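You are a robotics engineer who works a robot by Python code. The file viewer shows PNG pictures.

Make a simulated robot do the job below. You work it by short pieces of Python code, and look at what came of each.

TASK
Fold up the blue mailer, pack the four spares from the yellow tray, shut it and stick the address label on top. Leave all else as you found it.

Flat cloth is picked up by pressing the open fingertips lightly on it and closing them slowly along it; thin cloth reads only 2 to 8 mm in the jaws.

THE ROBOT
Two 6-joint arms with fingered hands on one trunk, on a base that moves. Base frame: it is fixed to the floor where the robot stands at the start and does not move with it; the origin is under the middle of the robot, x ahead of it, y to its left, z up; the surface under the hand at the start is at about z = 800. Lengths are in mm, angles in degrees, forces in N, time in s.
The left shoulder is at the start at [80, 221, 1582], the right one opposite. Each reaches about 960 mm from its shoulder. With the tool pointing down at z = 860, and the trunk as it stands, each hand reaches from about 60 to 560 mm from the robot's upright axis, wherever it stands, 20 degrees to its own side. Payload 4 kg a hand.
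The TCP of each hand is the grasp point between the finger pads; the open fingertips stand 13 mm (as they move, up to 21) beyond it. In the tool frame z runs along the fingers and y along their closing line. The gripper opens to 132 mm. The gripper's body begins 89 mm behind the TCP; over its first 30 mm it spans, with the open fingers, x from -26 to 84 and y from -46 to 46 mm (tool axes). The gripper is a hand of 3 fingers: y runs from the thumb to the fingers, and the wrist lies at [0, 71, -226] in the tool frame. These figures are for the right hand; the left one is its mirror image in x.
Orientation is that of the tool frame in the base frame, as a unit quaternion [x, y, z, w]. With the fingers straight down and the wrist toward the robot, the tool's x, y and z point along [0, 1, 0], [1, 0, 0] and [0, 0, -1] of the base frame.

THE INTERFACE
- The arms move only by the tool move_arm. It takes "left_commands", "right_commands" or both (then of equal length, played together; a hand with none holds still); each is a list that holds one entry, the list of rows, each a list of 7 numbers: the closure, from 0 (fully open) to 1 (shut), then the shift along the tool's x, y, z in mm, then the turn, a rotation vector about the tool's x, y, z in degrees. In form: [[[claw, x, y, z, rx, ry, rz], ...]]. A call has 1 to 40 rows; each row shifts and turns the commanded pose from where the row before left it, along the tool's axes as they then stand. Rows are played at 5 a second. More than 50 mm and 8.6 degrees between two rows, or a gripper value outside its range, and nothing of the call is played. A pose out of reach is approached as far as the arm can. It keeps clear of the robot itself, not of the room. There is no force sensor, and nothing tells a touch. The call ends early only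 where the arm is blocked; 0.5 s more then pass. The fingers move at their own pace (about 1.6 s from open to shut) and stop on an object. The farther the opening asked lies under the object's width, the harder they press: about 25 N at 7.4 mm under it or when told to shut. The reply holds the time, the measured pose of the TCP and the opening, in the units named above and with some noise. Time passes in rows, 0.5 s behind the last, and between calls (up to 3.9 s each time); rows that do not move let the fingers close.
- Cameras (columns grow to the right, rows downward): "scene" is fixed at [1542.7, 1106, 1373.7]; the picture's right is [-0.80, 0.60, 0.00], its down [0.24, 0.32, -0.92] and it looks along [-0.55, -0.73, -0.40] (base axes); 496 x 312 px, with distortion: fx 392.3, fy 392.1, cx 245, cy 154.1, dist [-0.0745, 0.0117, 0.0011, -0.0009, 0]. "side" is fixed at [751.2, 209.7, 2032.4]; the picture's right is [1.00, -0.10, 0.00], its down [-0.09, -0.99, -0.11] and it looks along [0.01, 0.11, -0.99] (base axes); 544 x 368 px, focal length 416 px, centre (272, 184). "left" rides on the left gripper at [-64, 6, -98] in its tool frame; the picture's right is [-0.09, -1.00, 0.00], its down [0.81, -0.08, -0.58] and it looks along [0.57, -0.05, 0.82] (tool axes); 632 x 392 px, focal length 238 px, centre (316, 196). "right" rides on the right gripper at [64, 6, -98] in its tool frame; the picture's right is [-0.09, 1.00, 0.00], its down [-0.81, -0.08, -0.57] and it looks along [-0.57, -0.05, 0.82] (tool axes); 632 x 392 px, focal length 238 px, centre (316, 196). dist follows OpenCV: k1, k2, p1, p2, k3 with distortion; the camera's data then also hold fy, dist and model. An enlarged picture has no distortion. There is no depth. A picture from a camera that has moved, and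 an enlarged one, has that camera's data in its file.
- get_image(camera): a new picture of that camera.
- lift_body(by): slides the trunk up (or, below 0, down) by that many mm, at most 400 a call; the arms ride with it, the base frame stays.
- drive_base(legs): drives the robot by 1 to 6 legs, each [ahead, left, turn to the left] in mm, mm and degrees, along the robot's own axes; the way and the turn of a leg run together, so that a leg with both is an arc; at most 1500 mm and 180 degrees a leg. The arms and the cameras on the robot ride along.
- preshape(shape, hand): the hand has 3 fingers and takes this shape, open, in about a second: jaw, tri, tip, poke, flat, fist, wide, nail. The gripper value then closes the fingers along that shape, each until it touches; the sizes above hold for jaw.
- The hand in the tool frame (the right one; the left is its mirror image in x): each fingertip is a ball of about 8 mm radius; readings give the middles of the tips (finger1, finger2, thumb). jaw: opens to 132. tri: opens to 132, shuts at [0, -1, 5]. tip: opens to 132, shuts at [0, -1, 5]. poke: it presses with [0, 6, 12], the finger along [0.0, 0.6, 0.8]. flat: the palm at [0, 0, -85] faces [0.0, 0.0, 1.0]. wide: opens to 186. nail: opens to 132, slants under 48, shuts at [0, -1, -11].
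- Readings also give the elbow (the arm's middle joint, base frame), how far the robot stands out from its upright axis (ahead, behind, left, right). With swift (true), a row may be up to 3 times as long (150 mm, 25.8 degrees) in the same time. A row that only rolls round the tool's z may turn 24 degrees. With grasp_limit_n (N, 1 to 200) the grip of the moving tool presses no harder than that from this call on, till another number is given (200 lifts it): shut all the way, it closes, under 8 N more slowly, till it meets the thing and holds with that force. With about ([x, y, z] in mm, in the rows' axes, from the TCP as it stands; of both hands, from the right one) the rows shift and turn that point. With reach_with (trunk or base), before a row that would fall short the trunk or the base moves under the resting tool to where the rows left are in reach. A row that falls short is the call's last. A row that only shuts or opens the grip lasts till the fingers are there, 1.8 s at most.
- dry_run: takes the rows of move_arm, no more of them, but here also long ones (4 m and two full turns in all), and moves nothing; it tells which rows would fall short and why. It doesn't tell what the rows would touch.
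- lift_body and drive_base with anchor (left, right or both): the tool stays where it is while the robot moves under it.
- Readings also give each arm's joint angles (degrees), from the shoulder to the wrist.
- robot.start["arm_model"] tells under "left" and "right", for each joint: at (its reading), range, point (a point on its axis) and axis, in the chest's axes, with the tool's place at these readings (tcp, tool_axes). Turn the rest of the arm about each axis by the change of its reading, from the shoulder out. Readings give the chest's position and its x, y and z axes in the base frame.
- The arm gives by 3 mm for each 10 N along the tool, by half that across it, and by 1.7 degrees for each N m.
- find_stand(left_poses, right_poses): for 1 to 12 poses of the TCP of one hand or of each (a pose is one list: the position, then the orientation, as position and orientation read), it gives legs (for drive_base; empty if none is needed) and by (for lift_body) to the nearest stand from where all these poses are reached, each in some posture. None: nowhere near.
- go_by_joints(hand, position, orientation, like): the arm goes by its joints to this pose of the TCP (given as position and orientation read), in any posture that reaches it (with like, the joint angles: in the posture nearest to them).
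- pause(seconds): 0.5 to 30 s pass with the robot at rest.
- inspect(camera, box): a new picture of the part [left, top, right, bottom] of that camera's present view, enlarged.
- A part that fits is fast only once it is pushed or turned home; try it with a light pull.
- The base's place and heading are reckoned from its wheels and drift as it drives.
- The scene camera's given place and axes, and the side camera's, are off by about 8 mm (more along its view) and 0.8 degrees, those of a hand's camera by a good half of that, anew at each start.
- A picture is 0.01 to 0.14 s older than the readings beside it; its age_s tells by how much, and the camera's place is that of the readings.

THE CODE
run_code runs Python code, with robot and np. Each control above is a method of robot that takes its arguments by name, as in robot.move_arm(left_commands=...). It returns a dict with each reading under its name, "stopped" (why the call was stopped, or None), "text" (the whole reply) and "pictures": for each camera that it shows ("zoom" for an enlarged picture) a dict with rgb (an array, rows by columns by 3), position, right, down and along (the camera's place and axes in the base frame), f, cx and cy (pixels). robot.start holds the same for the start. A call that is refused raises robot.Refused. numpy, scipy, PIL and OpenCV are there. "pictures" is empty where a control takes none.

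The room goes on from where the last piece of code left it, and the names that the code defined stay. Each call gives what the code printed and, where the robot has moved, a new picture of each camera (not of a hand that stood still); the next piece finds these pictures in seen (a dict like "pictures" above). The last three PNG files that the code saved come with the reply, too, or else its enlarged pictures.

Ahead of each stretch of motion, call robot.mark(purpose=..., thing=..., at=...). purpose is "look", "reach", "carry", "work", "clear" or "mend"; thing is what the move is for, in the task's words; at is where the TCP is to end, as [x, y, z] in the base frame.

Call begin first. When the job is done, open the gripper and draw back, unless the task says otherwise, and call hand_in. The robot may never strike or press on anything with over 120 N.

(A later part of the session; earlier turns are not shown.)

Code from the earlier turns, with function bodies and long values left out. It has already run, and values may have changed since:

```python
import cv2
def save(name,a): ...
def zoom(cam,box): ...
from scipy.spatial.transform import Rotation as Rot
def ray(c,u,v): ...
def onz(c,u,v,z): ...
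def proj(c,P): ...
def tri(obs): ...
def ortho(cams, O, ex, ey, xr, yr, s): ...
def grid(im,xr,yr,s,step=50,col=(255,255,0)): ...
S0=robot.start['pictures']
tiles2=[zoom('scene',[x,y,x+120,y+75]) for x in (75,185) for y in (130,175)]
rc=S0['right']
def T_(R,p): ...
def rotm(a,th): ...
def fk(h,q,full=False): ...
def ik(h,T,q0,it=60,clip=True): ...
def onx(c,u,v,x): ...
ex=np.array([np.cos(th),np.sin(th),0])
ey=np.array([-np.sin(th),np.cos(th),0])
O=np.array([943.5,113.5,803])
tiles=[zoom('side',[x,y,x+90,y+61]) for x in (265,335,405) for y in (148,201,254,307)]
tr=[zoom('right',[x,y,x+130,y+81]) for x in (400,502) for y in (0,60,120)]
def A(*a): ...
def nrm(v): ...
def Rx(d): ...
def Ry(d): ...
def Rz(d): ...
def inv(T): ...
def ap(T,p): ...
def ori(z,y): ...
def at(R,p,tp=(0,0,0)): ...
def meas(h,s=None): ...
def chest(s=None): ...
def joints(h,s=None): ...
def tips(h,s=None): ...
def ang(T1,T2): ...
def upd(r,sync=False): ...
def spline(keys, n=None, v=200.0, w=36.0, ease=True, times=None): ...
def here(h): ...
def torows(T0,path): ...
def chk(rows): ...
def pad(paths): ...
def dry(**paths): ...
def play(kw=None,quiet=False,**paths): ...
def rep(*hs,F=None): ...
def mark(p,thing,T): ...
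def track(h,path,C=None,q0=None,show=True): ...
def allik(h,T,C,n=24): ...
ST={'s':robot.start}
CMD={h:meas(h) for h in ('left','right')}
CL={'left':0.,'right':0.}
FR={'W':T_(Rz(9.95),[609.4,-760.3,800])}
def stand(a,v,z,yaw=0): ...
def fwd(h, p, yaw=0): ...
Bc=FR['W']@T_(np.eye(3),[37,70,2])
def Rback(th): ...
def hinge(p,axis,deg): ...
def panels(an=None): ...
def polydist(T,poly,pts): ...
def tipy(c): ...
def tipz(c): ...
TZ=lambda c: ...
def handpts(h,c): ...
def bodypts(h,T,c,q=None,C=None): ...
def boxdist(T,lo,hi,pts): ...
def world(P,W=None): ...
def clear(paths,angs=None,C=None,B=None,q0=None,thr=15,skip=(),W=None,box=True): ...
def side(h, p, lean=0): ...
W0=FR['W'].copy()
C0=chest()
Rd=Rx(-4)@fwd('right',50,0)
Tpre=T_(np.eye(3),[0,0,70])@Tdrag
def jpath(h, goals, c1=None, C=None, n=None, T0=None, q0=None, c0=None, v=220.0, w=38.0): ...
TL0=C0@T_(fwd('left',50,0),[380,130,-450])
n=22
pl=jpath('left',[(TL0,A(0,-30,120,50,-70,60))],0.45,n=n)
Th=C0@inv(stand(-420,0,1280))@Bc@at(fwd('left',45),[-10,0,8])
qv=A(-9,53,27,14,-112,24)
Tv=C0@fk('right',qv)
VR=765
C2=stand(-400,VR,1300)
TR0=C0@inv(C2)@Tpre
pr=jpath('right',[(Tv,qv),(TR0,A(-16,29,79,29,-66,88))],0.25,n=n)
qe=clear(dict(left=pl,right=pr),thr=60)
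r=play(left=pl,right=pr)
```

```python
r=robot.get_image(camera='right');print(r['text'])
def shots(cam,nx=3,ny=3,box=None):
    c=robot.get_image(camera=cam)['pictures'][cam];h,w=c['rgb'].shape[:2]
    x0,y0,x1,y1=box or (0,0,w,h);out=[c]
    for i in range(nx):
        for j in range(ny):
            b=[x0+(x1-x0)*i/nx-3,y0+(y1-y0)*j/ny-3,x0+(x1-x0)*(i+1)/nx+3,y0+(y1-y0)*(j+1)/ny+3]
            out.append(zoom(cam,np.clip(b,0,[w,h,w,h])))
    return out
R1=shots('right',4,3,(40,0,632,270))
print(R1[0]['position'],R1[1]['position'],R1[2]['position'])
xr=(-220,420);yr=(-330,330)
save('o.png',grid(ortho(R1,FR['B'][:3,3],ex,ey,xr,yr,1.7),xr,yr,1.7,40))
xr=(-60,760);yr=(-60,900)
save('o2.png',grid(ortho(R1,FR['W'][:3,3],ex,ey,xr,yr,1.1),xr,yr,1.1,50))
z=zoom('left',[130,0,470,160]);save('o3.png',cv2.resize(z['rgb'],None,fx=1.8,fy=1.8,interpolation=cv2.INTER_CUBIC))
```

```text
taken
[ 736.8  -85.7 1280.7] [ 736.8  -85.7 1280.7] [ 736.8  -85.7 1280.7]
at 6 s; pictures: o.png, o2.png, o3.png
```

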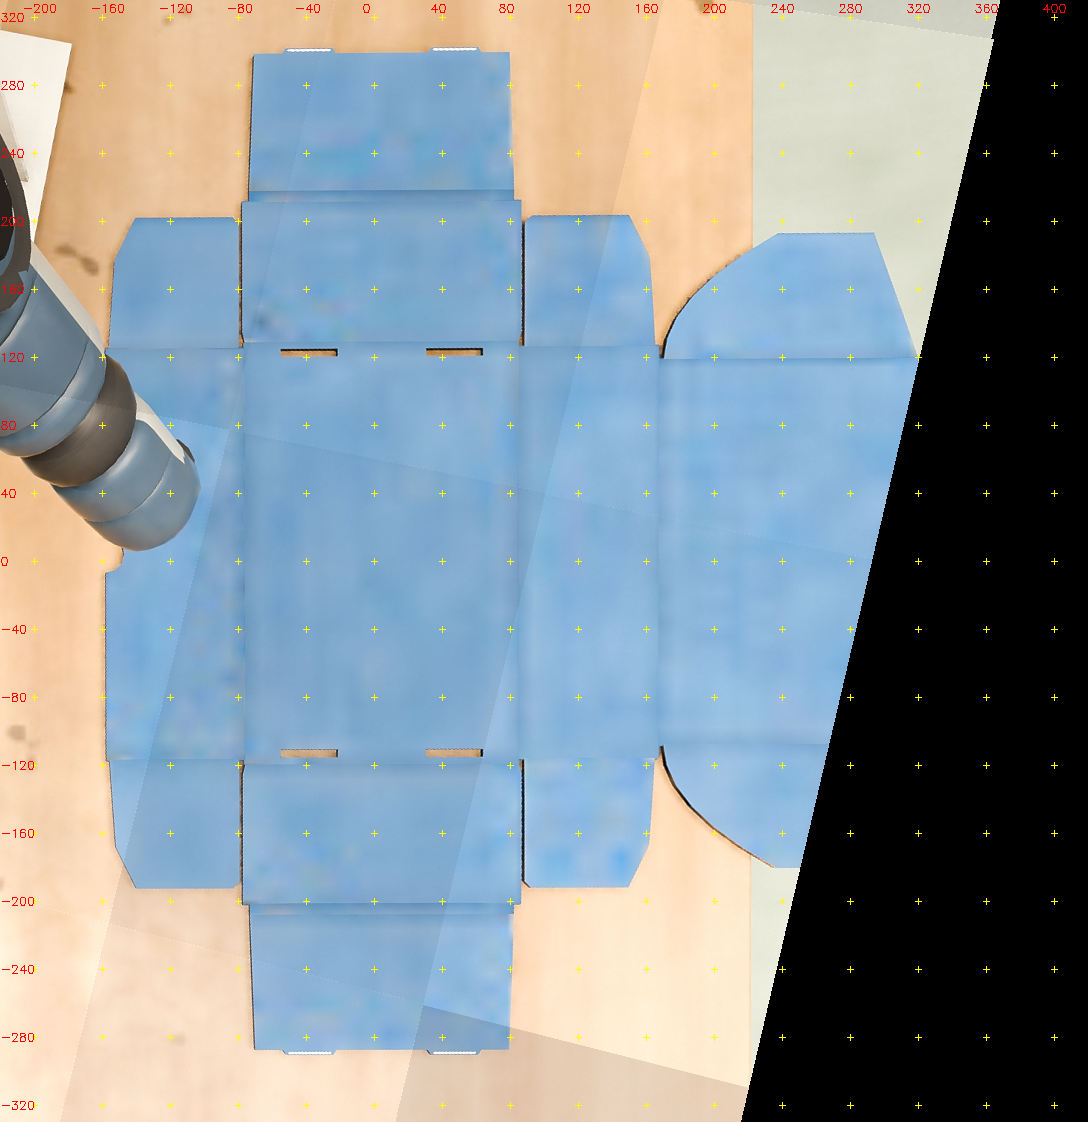

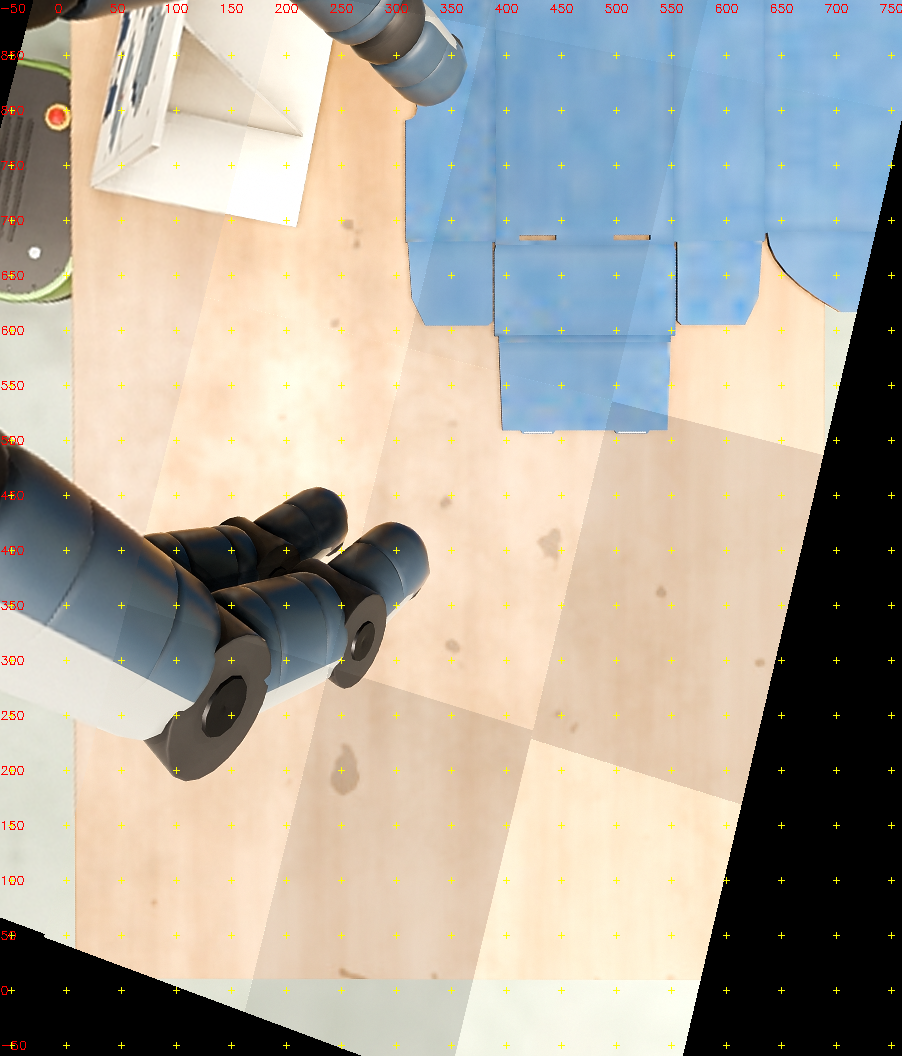

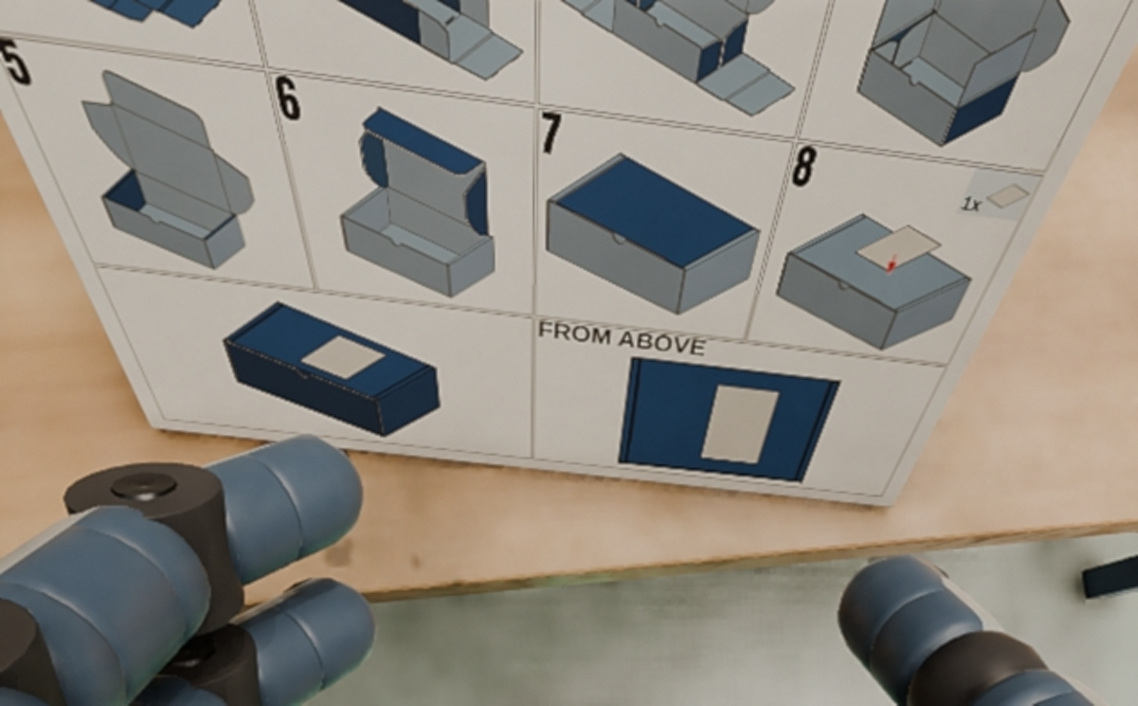

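```python
FR['W']=W0@T_(np.eye(3),[6,7,0]);FR['B']=W0@T_(np.eye(3),[469,800,2])
def rob(s=None):
    x,y,h=(s or ST['s'])['robot x, y, heading'];return T_(Rz(h),[x,y,0])
def leg(Ta,Tb):
    D=inv(Ta)@Tb;t=np.arctan2(D[1,0],D[0,0])
    V=np.eye(2) if abs(t)<1e-4 else np.array([[np.sin(t),-(1-np.cos(t))],[1-np.cos(t),np.sin(t)]])/t
    return [float(x) for x in np.linalg.solve(V,D[:2,3])]+[float(np.degrees(t))]
def drive(goals,**kw):
    T=rob();legs=[]
    for G in goals: legs.append(leg(T,G));T=G
    print('legs',np.round(legs,1).tolist())
    r=upd(robot.drive_base(legs=legs,**kw));print('robot in W',(inv(FR['W'])@rob())[:2,3],r['robot x, y, heading']);return r
r=drive([stand(-405,760,0)])
upd(r,True);rep()
C=chest();C[2,3]=1300
clear({h:[(C@inv(chest())@CMD[h],CL[h])] for h in CMD},C=C,thr=75)
```

```text
legs [[78.6, -85.1, 9.8]]
robot in W [-401.8  757.2] [87.5, -76.0, 9.9]
left tcp [-487.2   92.9  333. ] err [0. 0. 0.] ang 0.0 gap 73.0 q [ -7. -35. 140.  39. -67.  79.] 
   tips [[-475.0, 137.1, 337.1], [-493.1, 137.5, 320.3], [-484.7, 48.6, 330.1]]
right tcp [-118.  -128.9  363.2] err [0. 0. 0.] ang 0.0 gap 99.6 q [ -8.  25.  85.  34. -72.  82.] 
   tips [[-106.1, -186.4, 372.7], [-123.8, -188.0, 356.1], [-115.1, -70.5, 356.3]]
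t 7.8 chest z 1581.2
left n 1 max err 0.0 qmin [ -5. -34. 140.  40. -68.  78.] qmax [ -5. -34. 140.  40. -68.  78.] end [ -5. -34. 140.  40. -68.  78.] maxstep 0
right n 1 max err 0.0 qmin [ -8.  26.  83.  33. -71.  82.] qmax [ -8.  26.  83.  33. -71.  82.] end [ -8.  26.  83.  33. -71.  82.] maxstep 0
  near: l fing-card 59@0; l tip-card 59@0; l fing-table 44@0; l tip-table 44@0; r fing-B 72@0; r tip-B 72@0; r fing-F 65@0; r tip-F 65@0; r fing-FEr 66@0; r tip-FEr 66@0; r arm-card 65@0; r wrist-card 61@0; r fing-table 68@0; r tip-table 68@0
at 8 s; pictures: scene, right, left, side
```

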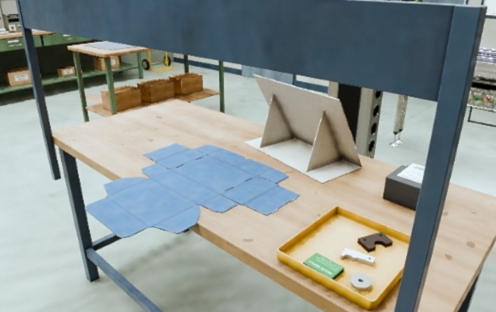

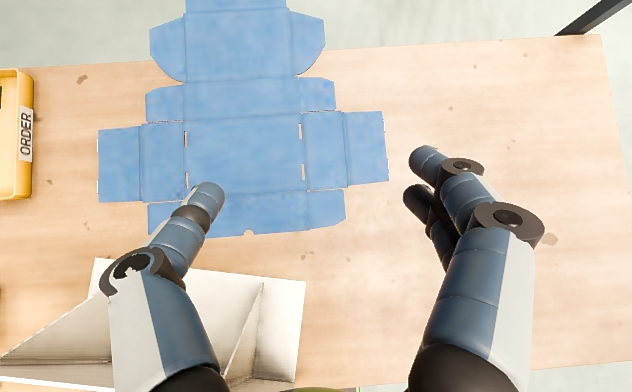

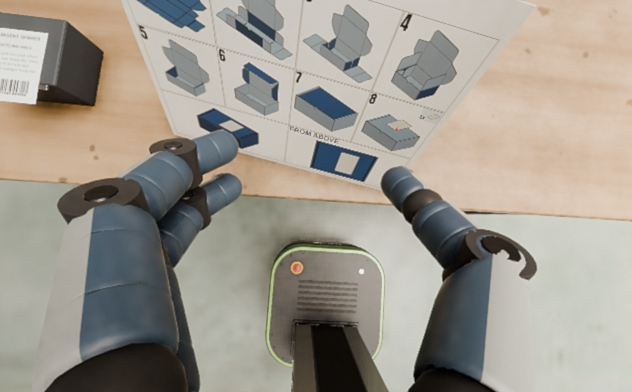

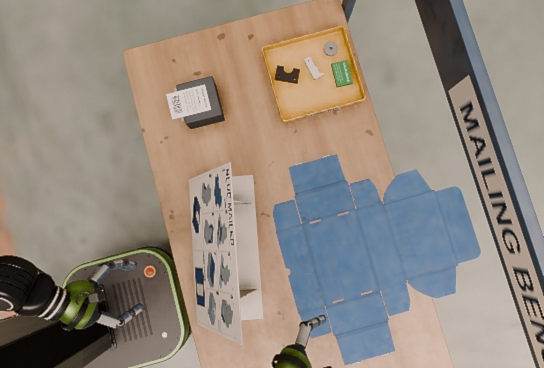

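```python
mark('reach','blue mailer',meas('right')[:3,3]-[0,0,290])
r=upd(robot.lift_body(by=-290),True);rep()
R2=shots('right',2,2,(100,0,560,290))
xr=(-220,120);yr=(-330,100)
save('o.png',grid(ortho(R2,FR['B'][:3,3],ex,ey,xr,yr,2.4),xr,yr,2.4,20))
```

```text
left tcp [-486.6   89.5   44. ] err [0. 0. 0.] ang 0.0 gap 73.0 q [ -7. -35. 141.  39. -67.  79.] 
   tips [[-474.4, 133.7, 48.1], [-492.5, 134.2, 31.4], [-484.0, 45.2, 41.0]]
right tcp [-118.5 -131.8   73.3] err [0. 0. 0.] ang 0.0 gap 99.6 q [ -8.  25.  85.  34. -72.  82.] 
   tips [[-106.7, -189.4, 82.6], [-124.4, -190.9, 66.0], [-115.6, -73.5, 66.6]]
t 11.8 chest z 1291.0
at 12 s; pictures: scene, right, left, side, o.png
```

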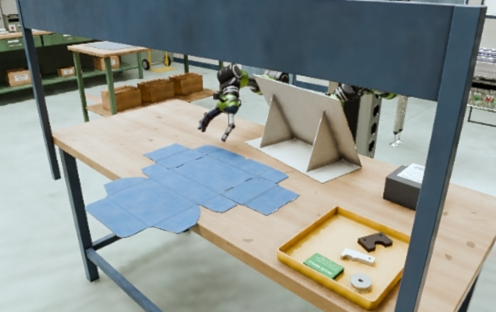

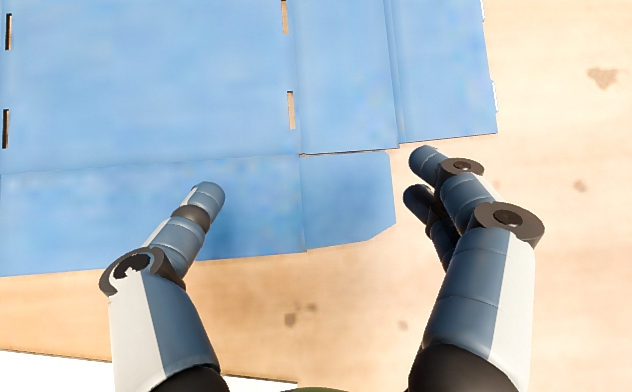

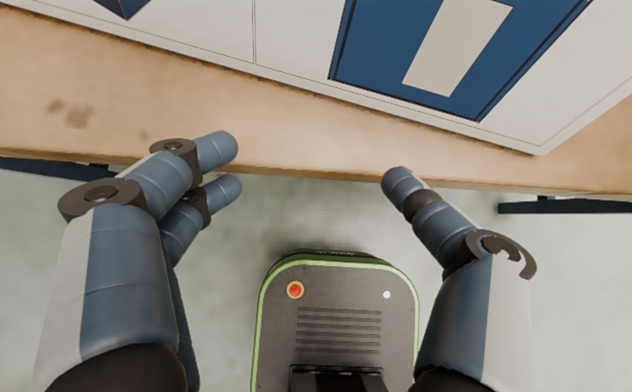

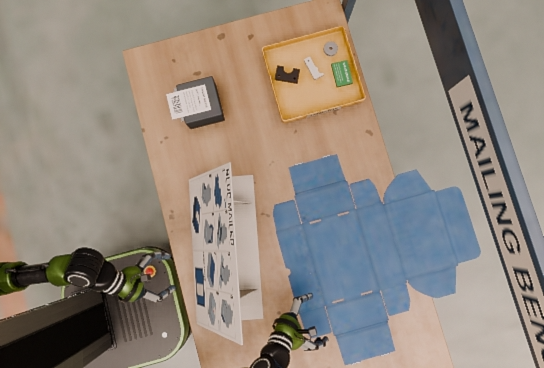

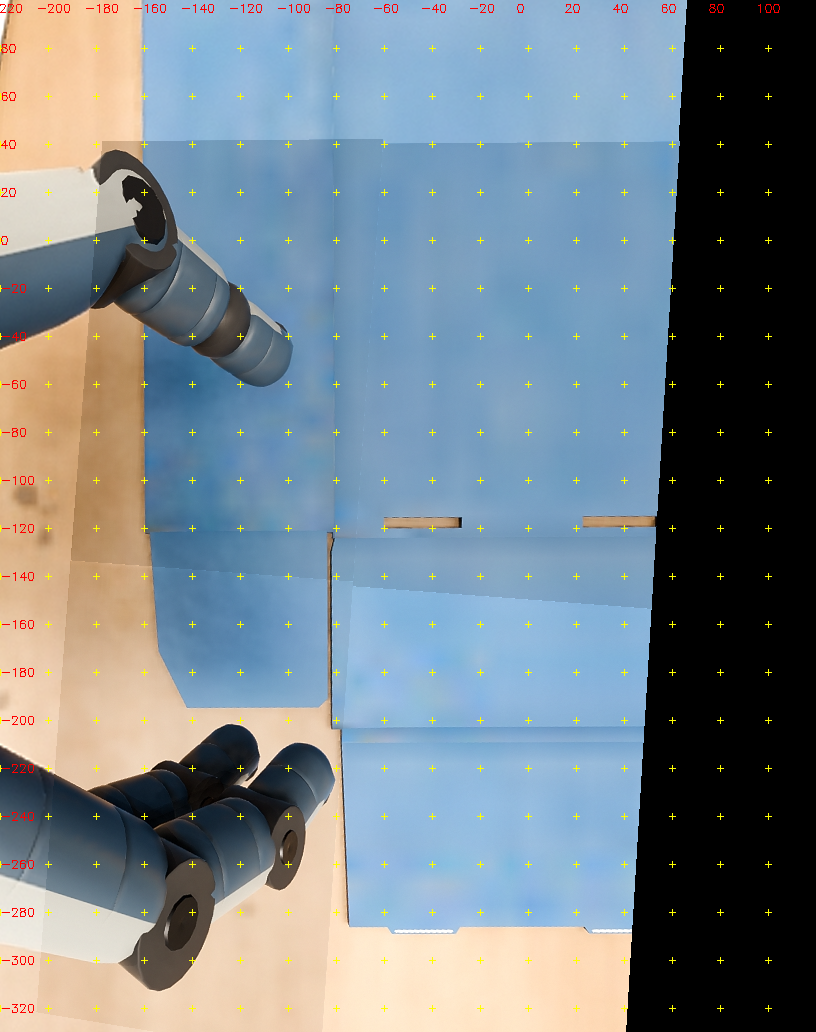

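```python
def shift(T,d,F=None):
    T=T.copy();T[:3,3]+=(np.eye(3) if F is None else F[:3,:3])@np.array(d,float);return T
T1=FR['B']@at(Rd,[-115,-112,15])
mark('reach','blue mailer',T1)
play(right=spline([here('right'),(T1,.25)],v=90))
def touch(h,d,step=2.5,maxn=6,thr=1.6):
    d=nrm(d);e0=(meas(h)[:3,3]-CMD[h][:3,3])@d
    for i in range(maxn):
        play(quiet=True,**{h:[(shift(CMD[h],d*step),CL[h])]})
        e=(meas(h)[:3,3]-CMD[h][:3,3])@d-e0
        print('  step',i,'lag %.1f'%e,'tips z',tips(h)[:,2],np.array(ST['s'][h+'_fingertips']).tolist())
        if e<-thr: return True
    return False
touch('right',[0,0,-1],3,6,1.5);rep('right')
```

```text
right tcp [-114.8 -112.3   17.3] err [ 0.2 -0.3  2.3] ang 0.5 gap 98.4 q [-10.  25.  76.  35. -63.  78.] 
   tips [[-103.2, -169.9, 26.1], [-120.8, -171.3, 9.3], [-111.4, -55.3, 10.6]]
t 13.5 chest z 1290.9
  step 0 lag -3.0 tips z [827.9 811.1 812.8] [[12.3, 58.1, 3.7], [-12.0, 58.4, 5.1], [0.5, -57.3, 4.5]]
right tcp [-114.7 -112.2   17.3] err [ 0.3 -0.2  5.3] ang 0.7 gap 98.5 q [-10.  25.  76.  35. -63.  78.] 
   tips [[-103.0, -169.9, 25.9], [-120.6, -171.2, 9.1], [-111.4, -55.2, 10.8]]
t 14.1 chest z 1291.3
at 14 s; pictures: scene, right, side
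```

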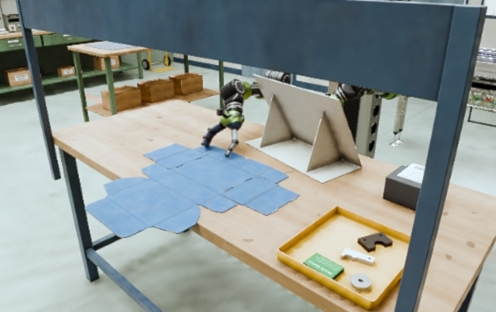

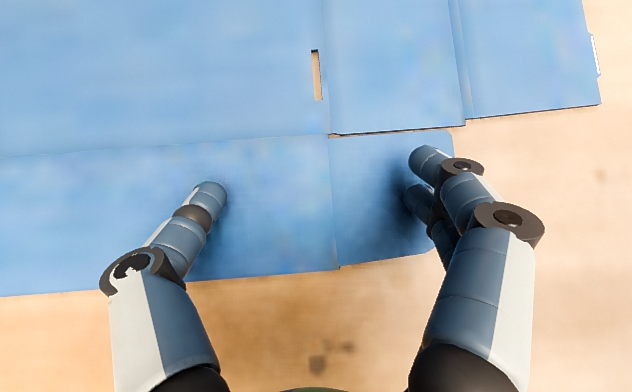

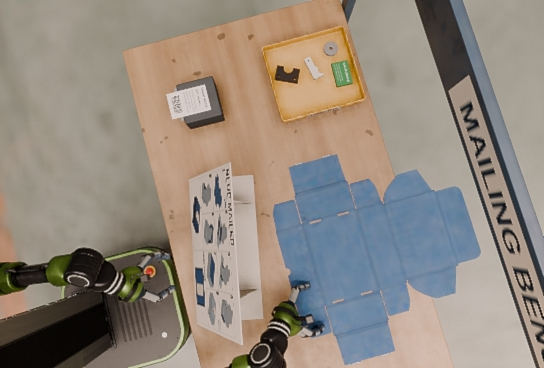

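```python
lib4=r'''
from scipy.optimize import least_squares
from scipy.ndimage import map_coordinates
CAL={'left':np.zeros(6),'right':np.zeros(6)}
def corr(c,d):
    c=dict(c);R=np.array([c['right'],c['down'],c['along']]).T
    c['position']=np.array(c['position'])+R@d[:3];R=R@Rot.from_rotvec(np.radians(d[3:])).as_matrix()
    c['right'],c['down'],c['along']=R.T;return c
def blueness(c):
    if 'bl' not in c:
        im=c['rgb'].astype(np.float32);c['bl']=cv2.GaussianBlur((im[...,2]-im[...,0])/(im[...,2]+im[...,0]+60),(0,0),0.7)
    return c['bl']
def outline(an=None,step=6,names=None):
    out=[]
    for k,(T,poly) in panels(an).items():
        if names and k not in names: continue
        p=np.array(poly,float);cen=p.mean(0)
        for a,b in zip(p,np.roll(p,-1,0)):
            L=np.linalg.norm(b-a)
            if L<12: continue
            d=(b-a)/L;n=A(d[1],-d[0]);n*=np.sign(n@((a+b)/2-cen))
            for t in np.arange(4,L-3,step): out.append((k,np.r_[a+d*t,0],np.r_[d,0],np.r_[n,0]))
    return out
def occl(c,P,spheres):
    o=np.array(c['position']);d=P-o;L=np.linalg.norm(d,axis=1);d=d/L[:,None];m=np.zeros(len(P),bool)
    for s in spheres:
        v=s[:3]-o
        if np.linalg.norm(v)<s[3]+15: continue
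        t=d@v;m|=(t>0)&(t<L)&(np.linalg.norm(v-t[:,None]*d,axis=1)<s[3]+5)
    return m
def edgeobs(cams,cal,B,an,ol,rng=5,sph=(),hw=1.0):
    pan=panels(an);obs=[]
    P=np.array([ap(B@pan[k][0],p+[0,0,hw]) for k,p,d,n in ol]);Nn=np.array([(B@pan[k][0])[:3,:3]@n for k,p,d,n in ol])
    used=np.zeros(len(ol),bool);ts=np.linspace(-rng,rng,81)
    for c0 in sorted(cams,key=lambda c:-c['f']):
        bl=blueness(c0);c=corr(c0,cal);h,w=bl.shape
        uv=proj(c,P[:,None]+ts[None,:,None]*Nn[:,None])-0.5
        ok=(uv[...,0].min(1)>1)&(uv[...,0].max(1)<w-2)&(uv[...,1].min(1)>1)&(uv[...,1].max(1)<h-2)&~used&((P-c['position'])@c['along']>20)&~occl(c,P,sph)
        for i in np.where(ok)[0]:
            pr=map_coordinates(bl,[uv[i,:,1],uv[i,:,0]],order=1);hi=pr[:8].mean();lo=pr[-8:].mean()
            if hi<0.07 or lo>min(0.05,hi-0.09): continue
            th=(hi+max(pr.min(),-0.05))/2;j=np.argmax(pr<th)
            if j==0: continue
            f=(pr[j-1]-th)/(pr[j-1]-pr[j]);obs.append((c0,i,uv[i,j-1]*(1-f)+uv[i,j]*f+0.5));used[i]=True
    return obs
def edgeres(obs,cal,B,an,ol,sc=1.,hw=1.0):
    pan=panels(an);res=[];cache={}
    for c0,i,uv in obs:
        if id(c0) not in cache: cache[id(c0)]=corr(c0,cal)
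        k,p,d,n=ol[i];T=B@pan[k][0];o,r=ray(cache[id(c0)],*uv)
        m=np.cross(r,T[:3,:3]@d);res.append((ap(T,p*sc+[0,0,hw])-o)@m/np.linalg.norm(m))
    return np.array(res)
def dB(B,x): return B@T_(Rz(x[2]),[x[0],x[1],0])
'''
exec(lib4)
R3=shots('right',3,2,(0,0,632,310))
ol=outline()
sets=[(R1,0,None),(R2,1,None),(R3,1,None),([rc]+tr,0,None)]
def sphs(c,h='right',cl=.25):
    R=np.array([c['right'],c['down'],c['along']]).T;s=1 if h=='right' else -1
    Rc=np.array([[-0.0925,s*0.9957,0],[-s*.815,-.075,-.5747],[-s*.572,-.054,.818]]).T
    Rt=R@np.linalg.inv(Rc);T=T_(Rt,np.array(c['position'])-Rt@A(s*64,6,-98));P,_=handpts(h,cl);return np.c_[ap(T,P[:,:3]),P[:,3]]
x=np.zeros(13);x[12]=1.0
for it in range(3):
    Bs=[dB(FR['B'],x[6:9]),dB(FR['B'],x[9:12])]
    OBS=[edgeobs(c,x[:6],Bs[j],None,ol,rng=[14,7,5][it],sph=sphs(c[0],'right',0 if n==3 else .25)) for n,(c,j,_) in enumerate(sets)]
    def f(x):
        Bs=[dB(FR['B'],x[6:9]),dB(FR['B'],x[9:12])]
        return np.concatenate([edgeres(o,x[:6],Bs[j],None,ol,x[12])/[1.5,.7,.5,1.5][n] for n,(o,(c,j,_)) in enumerate(zip(OBS,sets))]+[x[:3]/2,x[3:6]/.2])
    s_=least_squares(f,x,loss='soft_l1');x=s_.x
    print([len(o) for o in OBS],x.round(3).tolist(),np.median(np.abs(s_.fun)))
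xcal=x.copy()
z=zoom('scene',[190,125,250,165]);z2=zoom('right',[150,150,290,240]);save('o.png',np.hstack([cv2.resize(z['rgb'],(632,392)),z2['rgb']]))
```

```text
[249, 62, 35, 57] [-0.566, -1.687, -7.336, -0.083, 0.461, -0.543, 1.345, 1.5, 0.74, 2.029, 2.427, 0.57, 1.0] 0.21488517585598496
[279, 74, 52, 78] [1.733, -2.792, -5.972, -0.161, 0.229, -0.24, 2.422, 0.556, 0.338, 3.395, 2.361, 0.195, 1.0] 0.2900839035956508
[277, 73, 52, 77] [1.745, -2.958, -5.948, -0.169, 0.234, -0.231, 2.487, 0.39, 0.329, 3.52, 2.246, 0.172, 1.0] 0.2558357597937413
at 14 s; pictures: o.png
```

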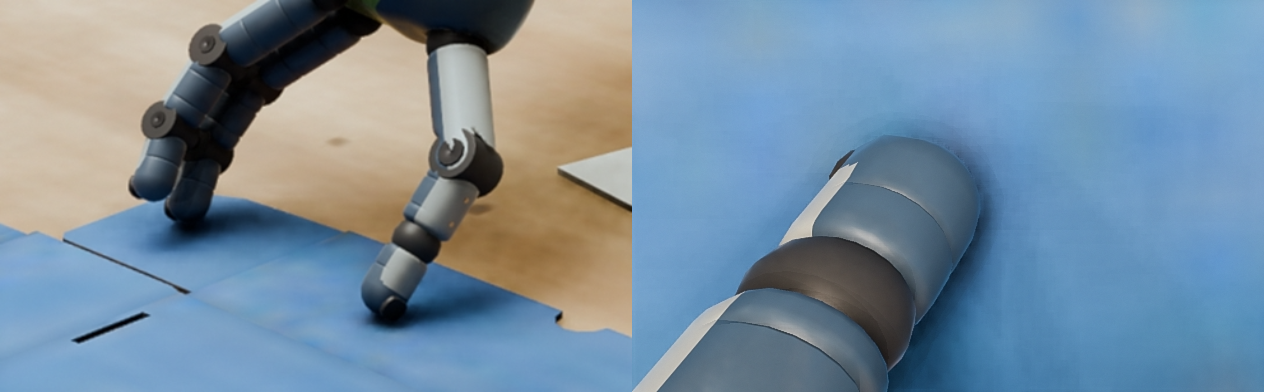

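```python
CAL['right']=xcal[:6].copy();FR['B']=dB(FR['B'],xcal[9:12])
Tn=FR['B']@hinge((inv(FR['B'])@CMD['right'])[:3,3],(1,0,0),-0.8)@inv(FR['B'])@CMD['right']
Tn=shift(Tn,[0,0,0.5])
G=rob()@T_(np.eye(3),[0,-580,0])
mark('carry','blue mailer',G@inv(rob())@Tn)
play(right=[(Tn,.25)])
rel={h:inv(rob())@CMD[h] for h in CMD};relB=inv(meas('right'))@FR['B']
r=drive([G])
for h in CMD: CMD[h]=rob()@rel[h]
FR['B']=meas('right')@relB;rep()
def flatB(B):
    return T_(Rz(np.degrees(np.arctan2(B[1,0],B[0,0]))),[B[0,3],B[1,3],802])
FR['B']=flatB(FR['B'])
def fitB(hs=('right',),an=None,names=None,rngs=(14,7,4),nx=2,ny=2,apply=True):
    ol=outline(an,names=names);cams={h:shots(h,nx,ny) for h in hs};x=np.zeros(3)
    sp=np.vstack([bodypts(h,meas(h),CL[h])[0] for h in CMD])
    for rg in rngs:
        O={h:edgeobs(cams[h],CAL[h],dB(FR['B'],x),an,ol,rg,sp) for h in hs}
        s_=least_squares(lambda x:np.concatenate([edgeres(O[h],CAL[h],dB(FR['B'],x),an,ol) for h in hs]+[x*0.05]),x,loss='soft_l1');x=s_.x
    print('fitB',{h:len(O[h]) for h in hs},x.round(2).tolist(),'res %.2f'%np.median(np.abs(s_.fun)))
    if apply: FR['B']=dB(FR['B'],x)
    Bw=inv(FR['W'])@FR['B'];print('box in W',Bw[:3,3],'yaw %.1f'%np.degrees(np.arctan2(Bw[1,0],Bw[0,0])))
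    return cams
cams=fitB()
```

```text
right tcp [-118.9 -114.4   17.7] err [ 0.  -0.5  5.2] ang 1.2 gap 100.3 q [-10.  25.  77.  35. -62.  78.] 
   tips [[-107.6, -172.2, 26.6], [-124.0, -172.6, 9.5], [-115.1, -57.5, 10.9]]
t 14.8 chest z 1291.2
legs [[-0.0, -580.0, 0.0]]
robot in W [-406.   162.8] [186.1, -662.2, 9.5]
left tcp [-486.4   89.1   44.1] err [ 2.6  1.6 -1.7] ang 0.0 gap 73.0 q [ -7. -35. 140.  39. -67.  79.] 
   tips [[-474.0, 133.2, 48.4], [-492.0, 133.8, 31.7], [-484.2, 44.7, 41.0]]
right tcp [-118.9 -114.4   17.7] err [-0.1  2.1  2.5] ang 1.0 gap 97.8 q [-10.  25.  76.  35. -62.  78.] 
   tips [[-106.6, -171.6, 25.0], [-126.1, -173.1, 10.0], [-115.6, -57.9, 11.1]]
t 18.3 chest z 1290.9
fitB {'right': 0} [0.0, -0.0, -0.0] res 0.00
box in W [462.  197.8   2. ] yaw -0.0
at 18 s; pictures: scene, right, left, side, 109_zoom.png, 110_zoom.png, 111_zoom.png
```

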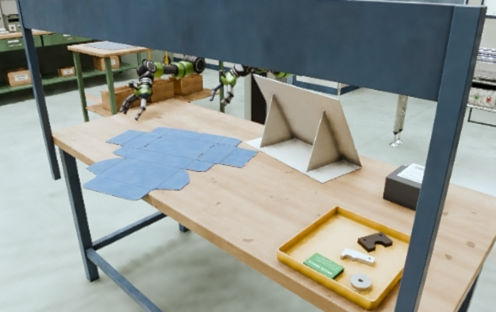

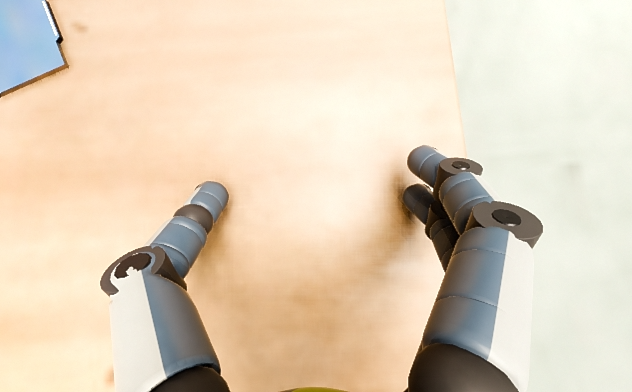

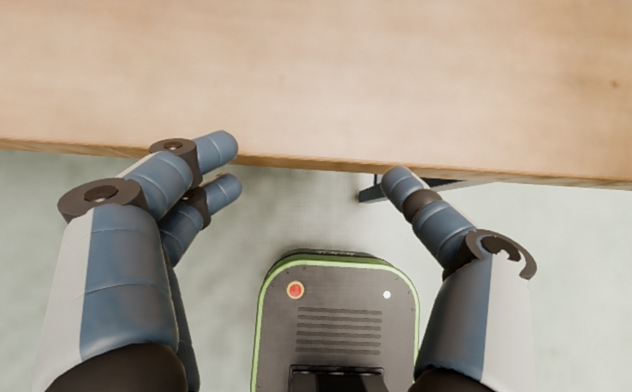

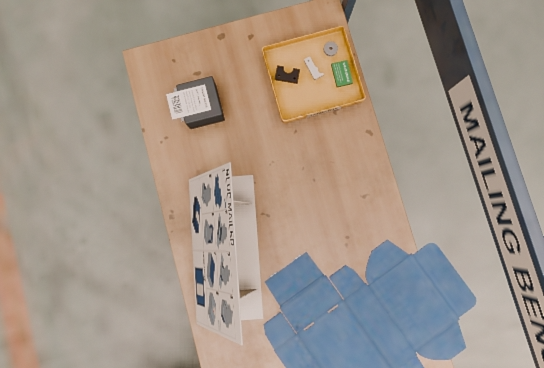

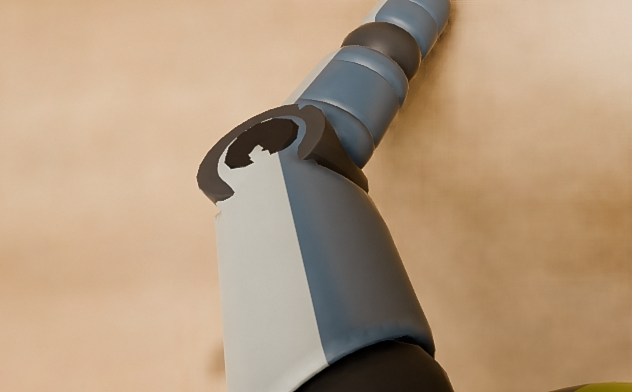

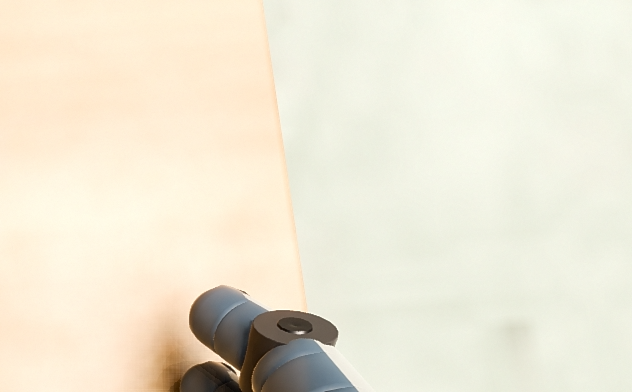

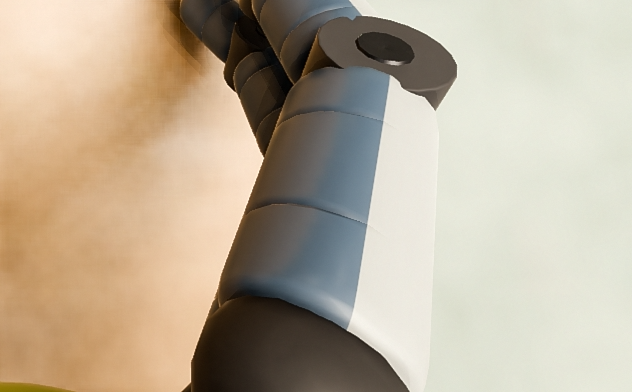

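```python
rep(F=FR['W'])
# calibrate the fixed cameras on the first pose of the blank
B0=dB(W0@T_(np.eye(3),[469,800,2]),xcal[6:9])
ol=outline()
for nm,cs,x0 in (('side',tiles,A(-7,7,0,0,0,0)),('scene',tiles2,np.zeros(6))):
    # seed with corner matches
    pts=A([-75.5,295,1],[75.5,295,1],[-75.5,-295,1],[75.5,-295,1],[291,187.5,1],[291,-187.5,1])
    Bo=T_(Rz(9.95),O)
    seen_={'side':pts*[1,1,0],'scene':A([-93,303,0],[61,303,0],[-101,-296,0],[54,-295,0],[277,195,0],[272,-185,0])}[nm]
    c=S0[nm];uv=proj(c,ap(Bo,seen_))
    x=least_squares(lambda x:np.r_[(proj(corr(c,x),ap(B0,pts))-uv).ravel()/.3,x[:3]/8,x[3:]/.6],np.zeros(6)).x
    for rg in (6,4):
        o=edgeobs(cs,x,B0,None,ol,rg)
        s_=least_squares(lambda x:np.r_[edgeres(o,x,B0,None,ol)/.7,x[:3]/8,x[3:]/.6],x,loss='soft_l1');x=s_.x
    CAL[nm]=x;print(nm,len(o),x.round(2).tolist(),np.median(np.abs(s_.fun)))
cs=[corr(c,CAL['scene']) for c in shots('scene',3,2,(40,95,280,215))]
cd=[corr(c,CAL['side']) for c in shots('side',2,1,(250,230,490,368))]
xr=(-60,900);yr=(-60,1000)
save('o.png',grid(ortho(cs,FR['W'][:3,3]+[0,0,3],ex,ey,xr,yr,1.),xr,yr,1.,50))
save('o2.png',grid(ortho(cd,FR['W'][:3,3]+[0,0,3],ex,ey,xr,yr,1.),xr,yr,1.,50))
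save('o3.png',zoom('scene',[110,55,190,125])['rgb'])
```

```text
left tcp [-24.3 287.1  44.3] err [ 2.6  1.6 -1.7] ang 0.0 gap 73.0 q [ -7. -35. 140.  39. -67.  79.] 
   tips [[-11.8, 331.2, 48.4], [-29.9, 331.8, 31.7], [-22.0, 242.8, 41.3]]
right tcp [343.2  83.4  17. ] err [-0.1  2.1  2.5] ang 1.0 gap 97.8 q [-10.  25.  76.  35. -62.  78.] 
   tips [[355.4, 26.3, 24.4], [335.8, 24.7, 9.5], [346.4, 140.0, 10.2]]
t 18.3 chest z 1290.9
side 373 [-9.88, 6.18, -1.19, 0.04, 0.04, -0.3] 0.3826342135678945
scene 340 [-3.52, -8.52, 6.63, -0.44, -0.5, -0.31] 0.3326278754719942
at 18 s; pictures: o.png, o2.png, o3.png
```

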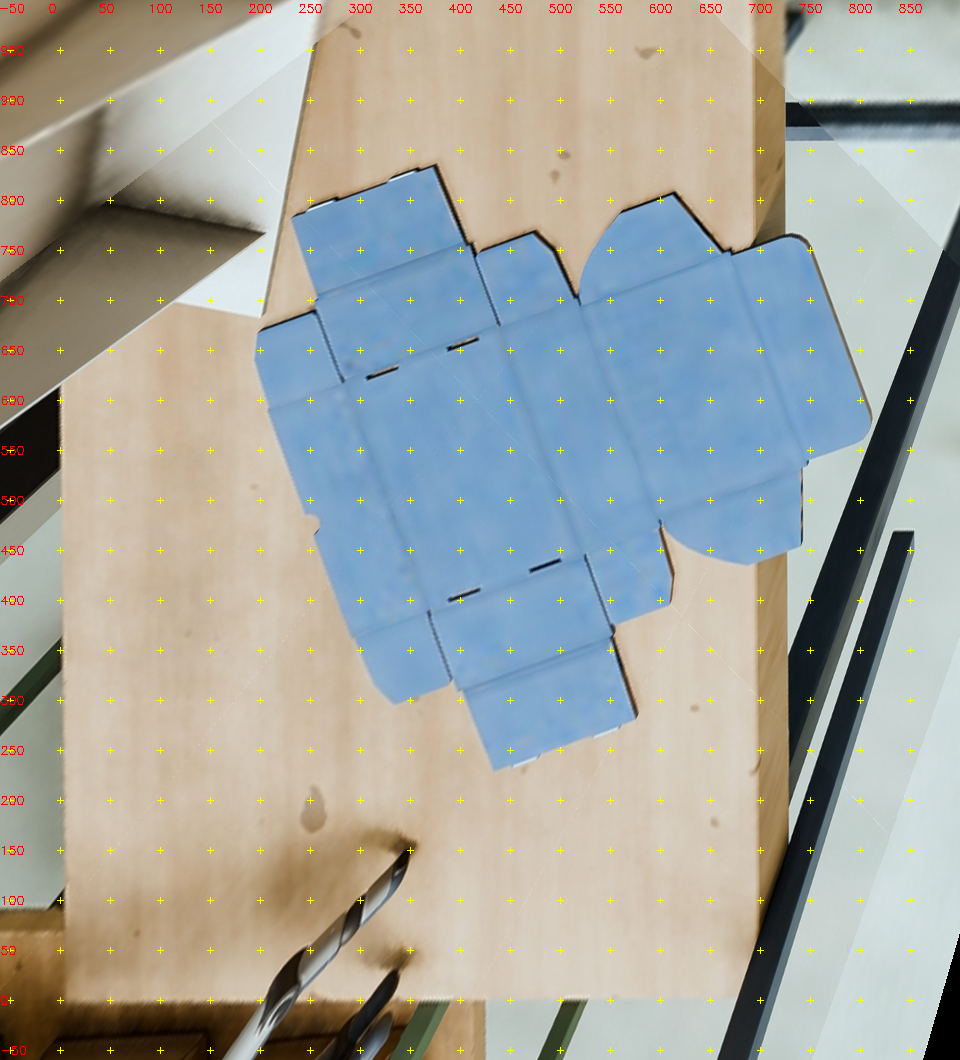

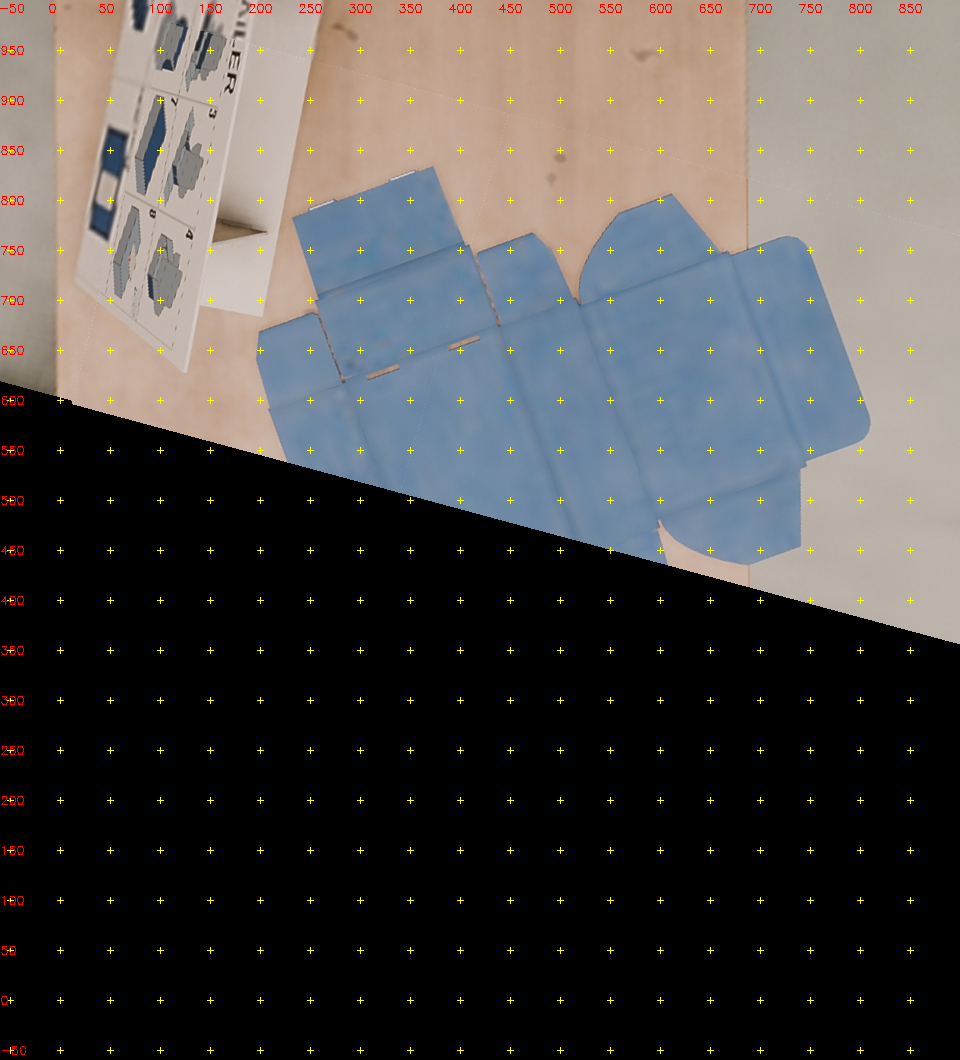

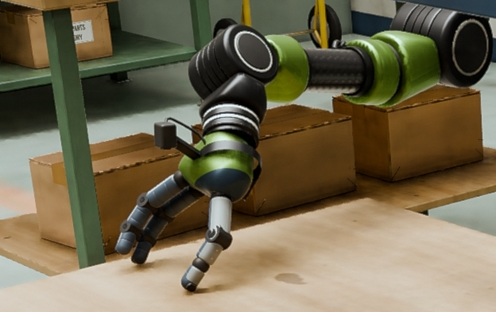

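```python
FR['B']=FR['W']@T_(Rz(20),[404,531,2])
def shotsB(cam,pad=330):
    c=robot.get_image(camera=cam)['pictures'][cam];return c
CSC=shots('scene',3,2,(60,110,280,215))
ol=outline();x=np.zeros(3)
for rg in (10,5):
    o=edgeobs(CSC,CAL['scene'],dB(FR['B'],x),None,ol,rg)
    x=least_squares(lambda x:edgeres(o,CAL['scene'],dB(FR['B'],x),None,ol),x,loss='soft_l1').x
print(len(o),x);FR['B']=dB(FR['B'],x)
def draw(c,cam,an=None,hands=False,k=1.,B=None,col=(255,0,0)):
    im=cv2.resize(np.ascontiguousarray(c['rgb']),None,fx=k,fy=k,interpolation=cv2.INTER_CUBIC);c=corr(c,CAL[cam]);B=FR['B'] if B is None else B
    if an is not False:
      for n,(T,poly) in panels(an).items():
        p=ap(B@T,np.c_[np.array(poly,float),np.zeros(len(poly))])
        for a,b in zip(p,np.roll(p,-1,0)):
            s=a+np.linspace(0,1,max(2,int(np.linalg.norm(b-a)/3)))[:,None]*(b-a);s=s[(s-c['position'])@c['along']>15]
            for u in (proj(c,s)*k if len(s) else []):
                if abs(u).max()<5000: cv2.circle(im,(int(u[0]),int(u[1])),1 if k>1.3 else 0,col,-1)
    if hands:
        for h in CMD:
            P,N=bodypts(h,meas(h),CL[h],joints(h),chest())
            for p in P:
                z=(p[:3]-c['position'])@c['along']
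                if z>40: u=proj(c,p[:3])*k;cv2.circle(im,(int(u[0]),int(u[1])),int(p[3]*c['f']*k/z),(255,255,0),1)
    return im
z=zoom('scene',[115,55,215,120]);save('o.png',draw(z,'scene',False,True,2.2))
z=zoom('scene',[118,88,158,120]);save('o2.png',cv2.resize(z['rgb'],None,fx=2,fy=2,interpolation=cv2.INTER_CUBIC))
Bc=FR['W']@T_(np.eye(3),[37,70,2])
def backkeys(thmax=115):
    K=[]
    for th,r,v,p,c in ((-8,120,-150,15,0),(0,120,-150,15,0),(15,115,-125,20,.1),(35,95,-100,25,.4),(60,78,-98,30,.8),(90,68,-98,35,1),(thmax,66,-98,38,1)):
        off=10+12*np.clip((th-30)/60,0,1)
        t=np.radians(th);P=A(82+r*np.cos(t)+off*np.sin(t),v,r*np.sin(t)-off*np.cos(t))
        K.append((Bc@at(side('right',p),P,[0,-tipy(c),4]),c,th))
    return K
K=backkeys()
for vr,ar,zz in ((60,-400,1260),(0,-400,1260),(60,-350,1260)):
    C=stand(ar,vr,zz);print(vr,ar,allik('right',K[0][0],C))
    path=[(k[0],k[1]) for k in K]
    clear(dict(right=path,left=[(Bc@at(fwd('left',45),[-10,25,12]),0)]),[dict(K=max(0,k[2])) for k in K],C=C,B=Bc,q0=dict(right=A(10,40,40,50,-90,20),left=A(-20,-20,120,30,-60,90)),thr=25)
```

```text
358 [-0.7  0.8 -0. ]
60 -400 []
right n 7 max err 891.2 qmin [  12.   45.    2.   85. -115. -172.] qmax [  18.  124.    2.  111. -105.   55.] end [  12.  124.    2.   85. -115. -172.] maxstep 227
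left n 7 max err 0.0 qmin [-31. -24. 132.  20. -54. 100.] qmax [-31. -24. 132.  20. -54. 100.] end [-31. -24. 132.  20. -54. 100.] maxstep 0
  near: l fing-B -9@0; l tip-B -9@0; l fing-Ol 17@0; l tip-Ol 17@0; l fing-table -6@0; l tip-table -6@0; r fing-K -3@6; r tip-K -3@6; r body-KEr 6@4; r fing-KEr -5@4; r tip-KEr 7@6; r fing-L -1@3; r tip-L 2@3; r body-Wr -7@4; r fing-Wr -12@4; r tip-Wr 1@1; r wrist-Wr 10@5
0 -400 []
right n 7 max err 893.3 qmin [   5.   44.    2.   82. -115. -172.] qmax [  12.  124.    2.  111. -106.   54.] end [   5.  124.    2.   82. -114. -172.] maxstep 226
left n 7 max err 0.0 qmin [-15. -28. 134.  34. -60.  84.] qmax [-15. -28. 134.  34. -60.  84.] end [-15. -28. 134.  34. -60.  84.] maxstep 0
  near: l fing-B -9@0; l tip-B -9@0; l fing-Ol 17@0; l tip-Ol 17@0; l fing-table -6@0; l tip-table -6@0; r fing-K -3@6; r tip-K -3@6; r body-KEr 6@4; r fing-KEr -5@4; r tip-KEr 7@6; r fing-L -1@3; r tip-L 2@3; r body-Wr -7@4; r fing-Wr -12@4; r tip-Wr 1@1; r wrist-Wr 10@5
60 -350 []
right n 7 max err 908.7 qmin [  14.   41.    2.   96. -115. -172.] qmax [  19.  124.   12.  114. -100.   58.] end [  14.  124.    2.  106. -109. -172.] maxstep 230
left n 7 max err 0.0 qmin [-39. -31. 136.  13. -49. 108.] qmax [-39. -31. 136.  13. -49. 108.] end [-39. -31. 136.  13. -49. 108.] maxstep 0
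  near: l fing-B -9@0; l tip-B -9@0; l fing-Ol 17@0; l tip-Ol 17@0; l fing-table -6@0; l tip-table -6@0; r fing-K -3@6; r tip-K -3@6; r body-KEr 6@4; r fing-KEr -5@4; r tip-KEr 7@6; r fing-L -1@3; r tip-L 2@3; r body-Wr -7@4; r fing-Wr -12@4; r tip-Wr 1@1; r wrist-Wr 10@5
at 18 s; pictures: o.png, o2.png
```

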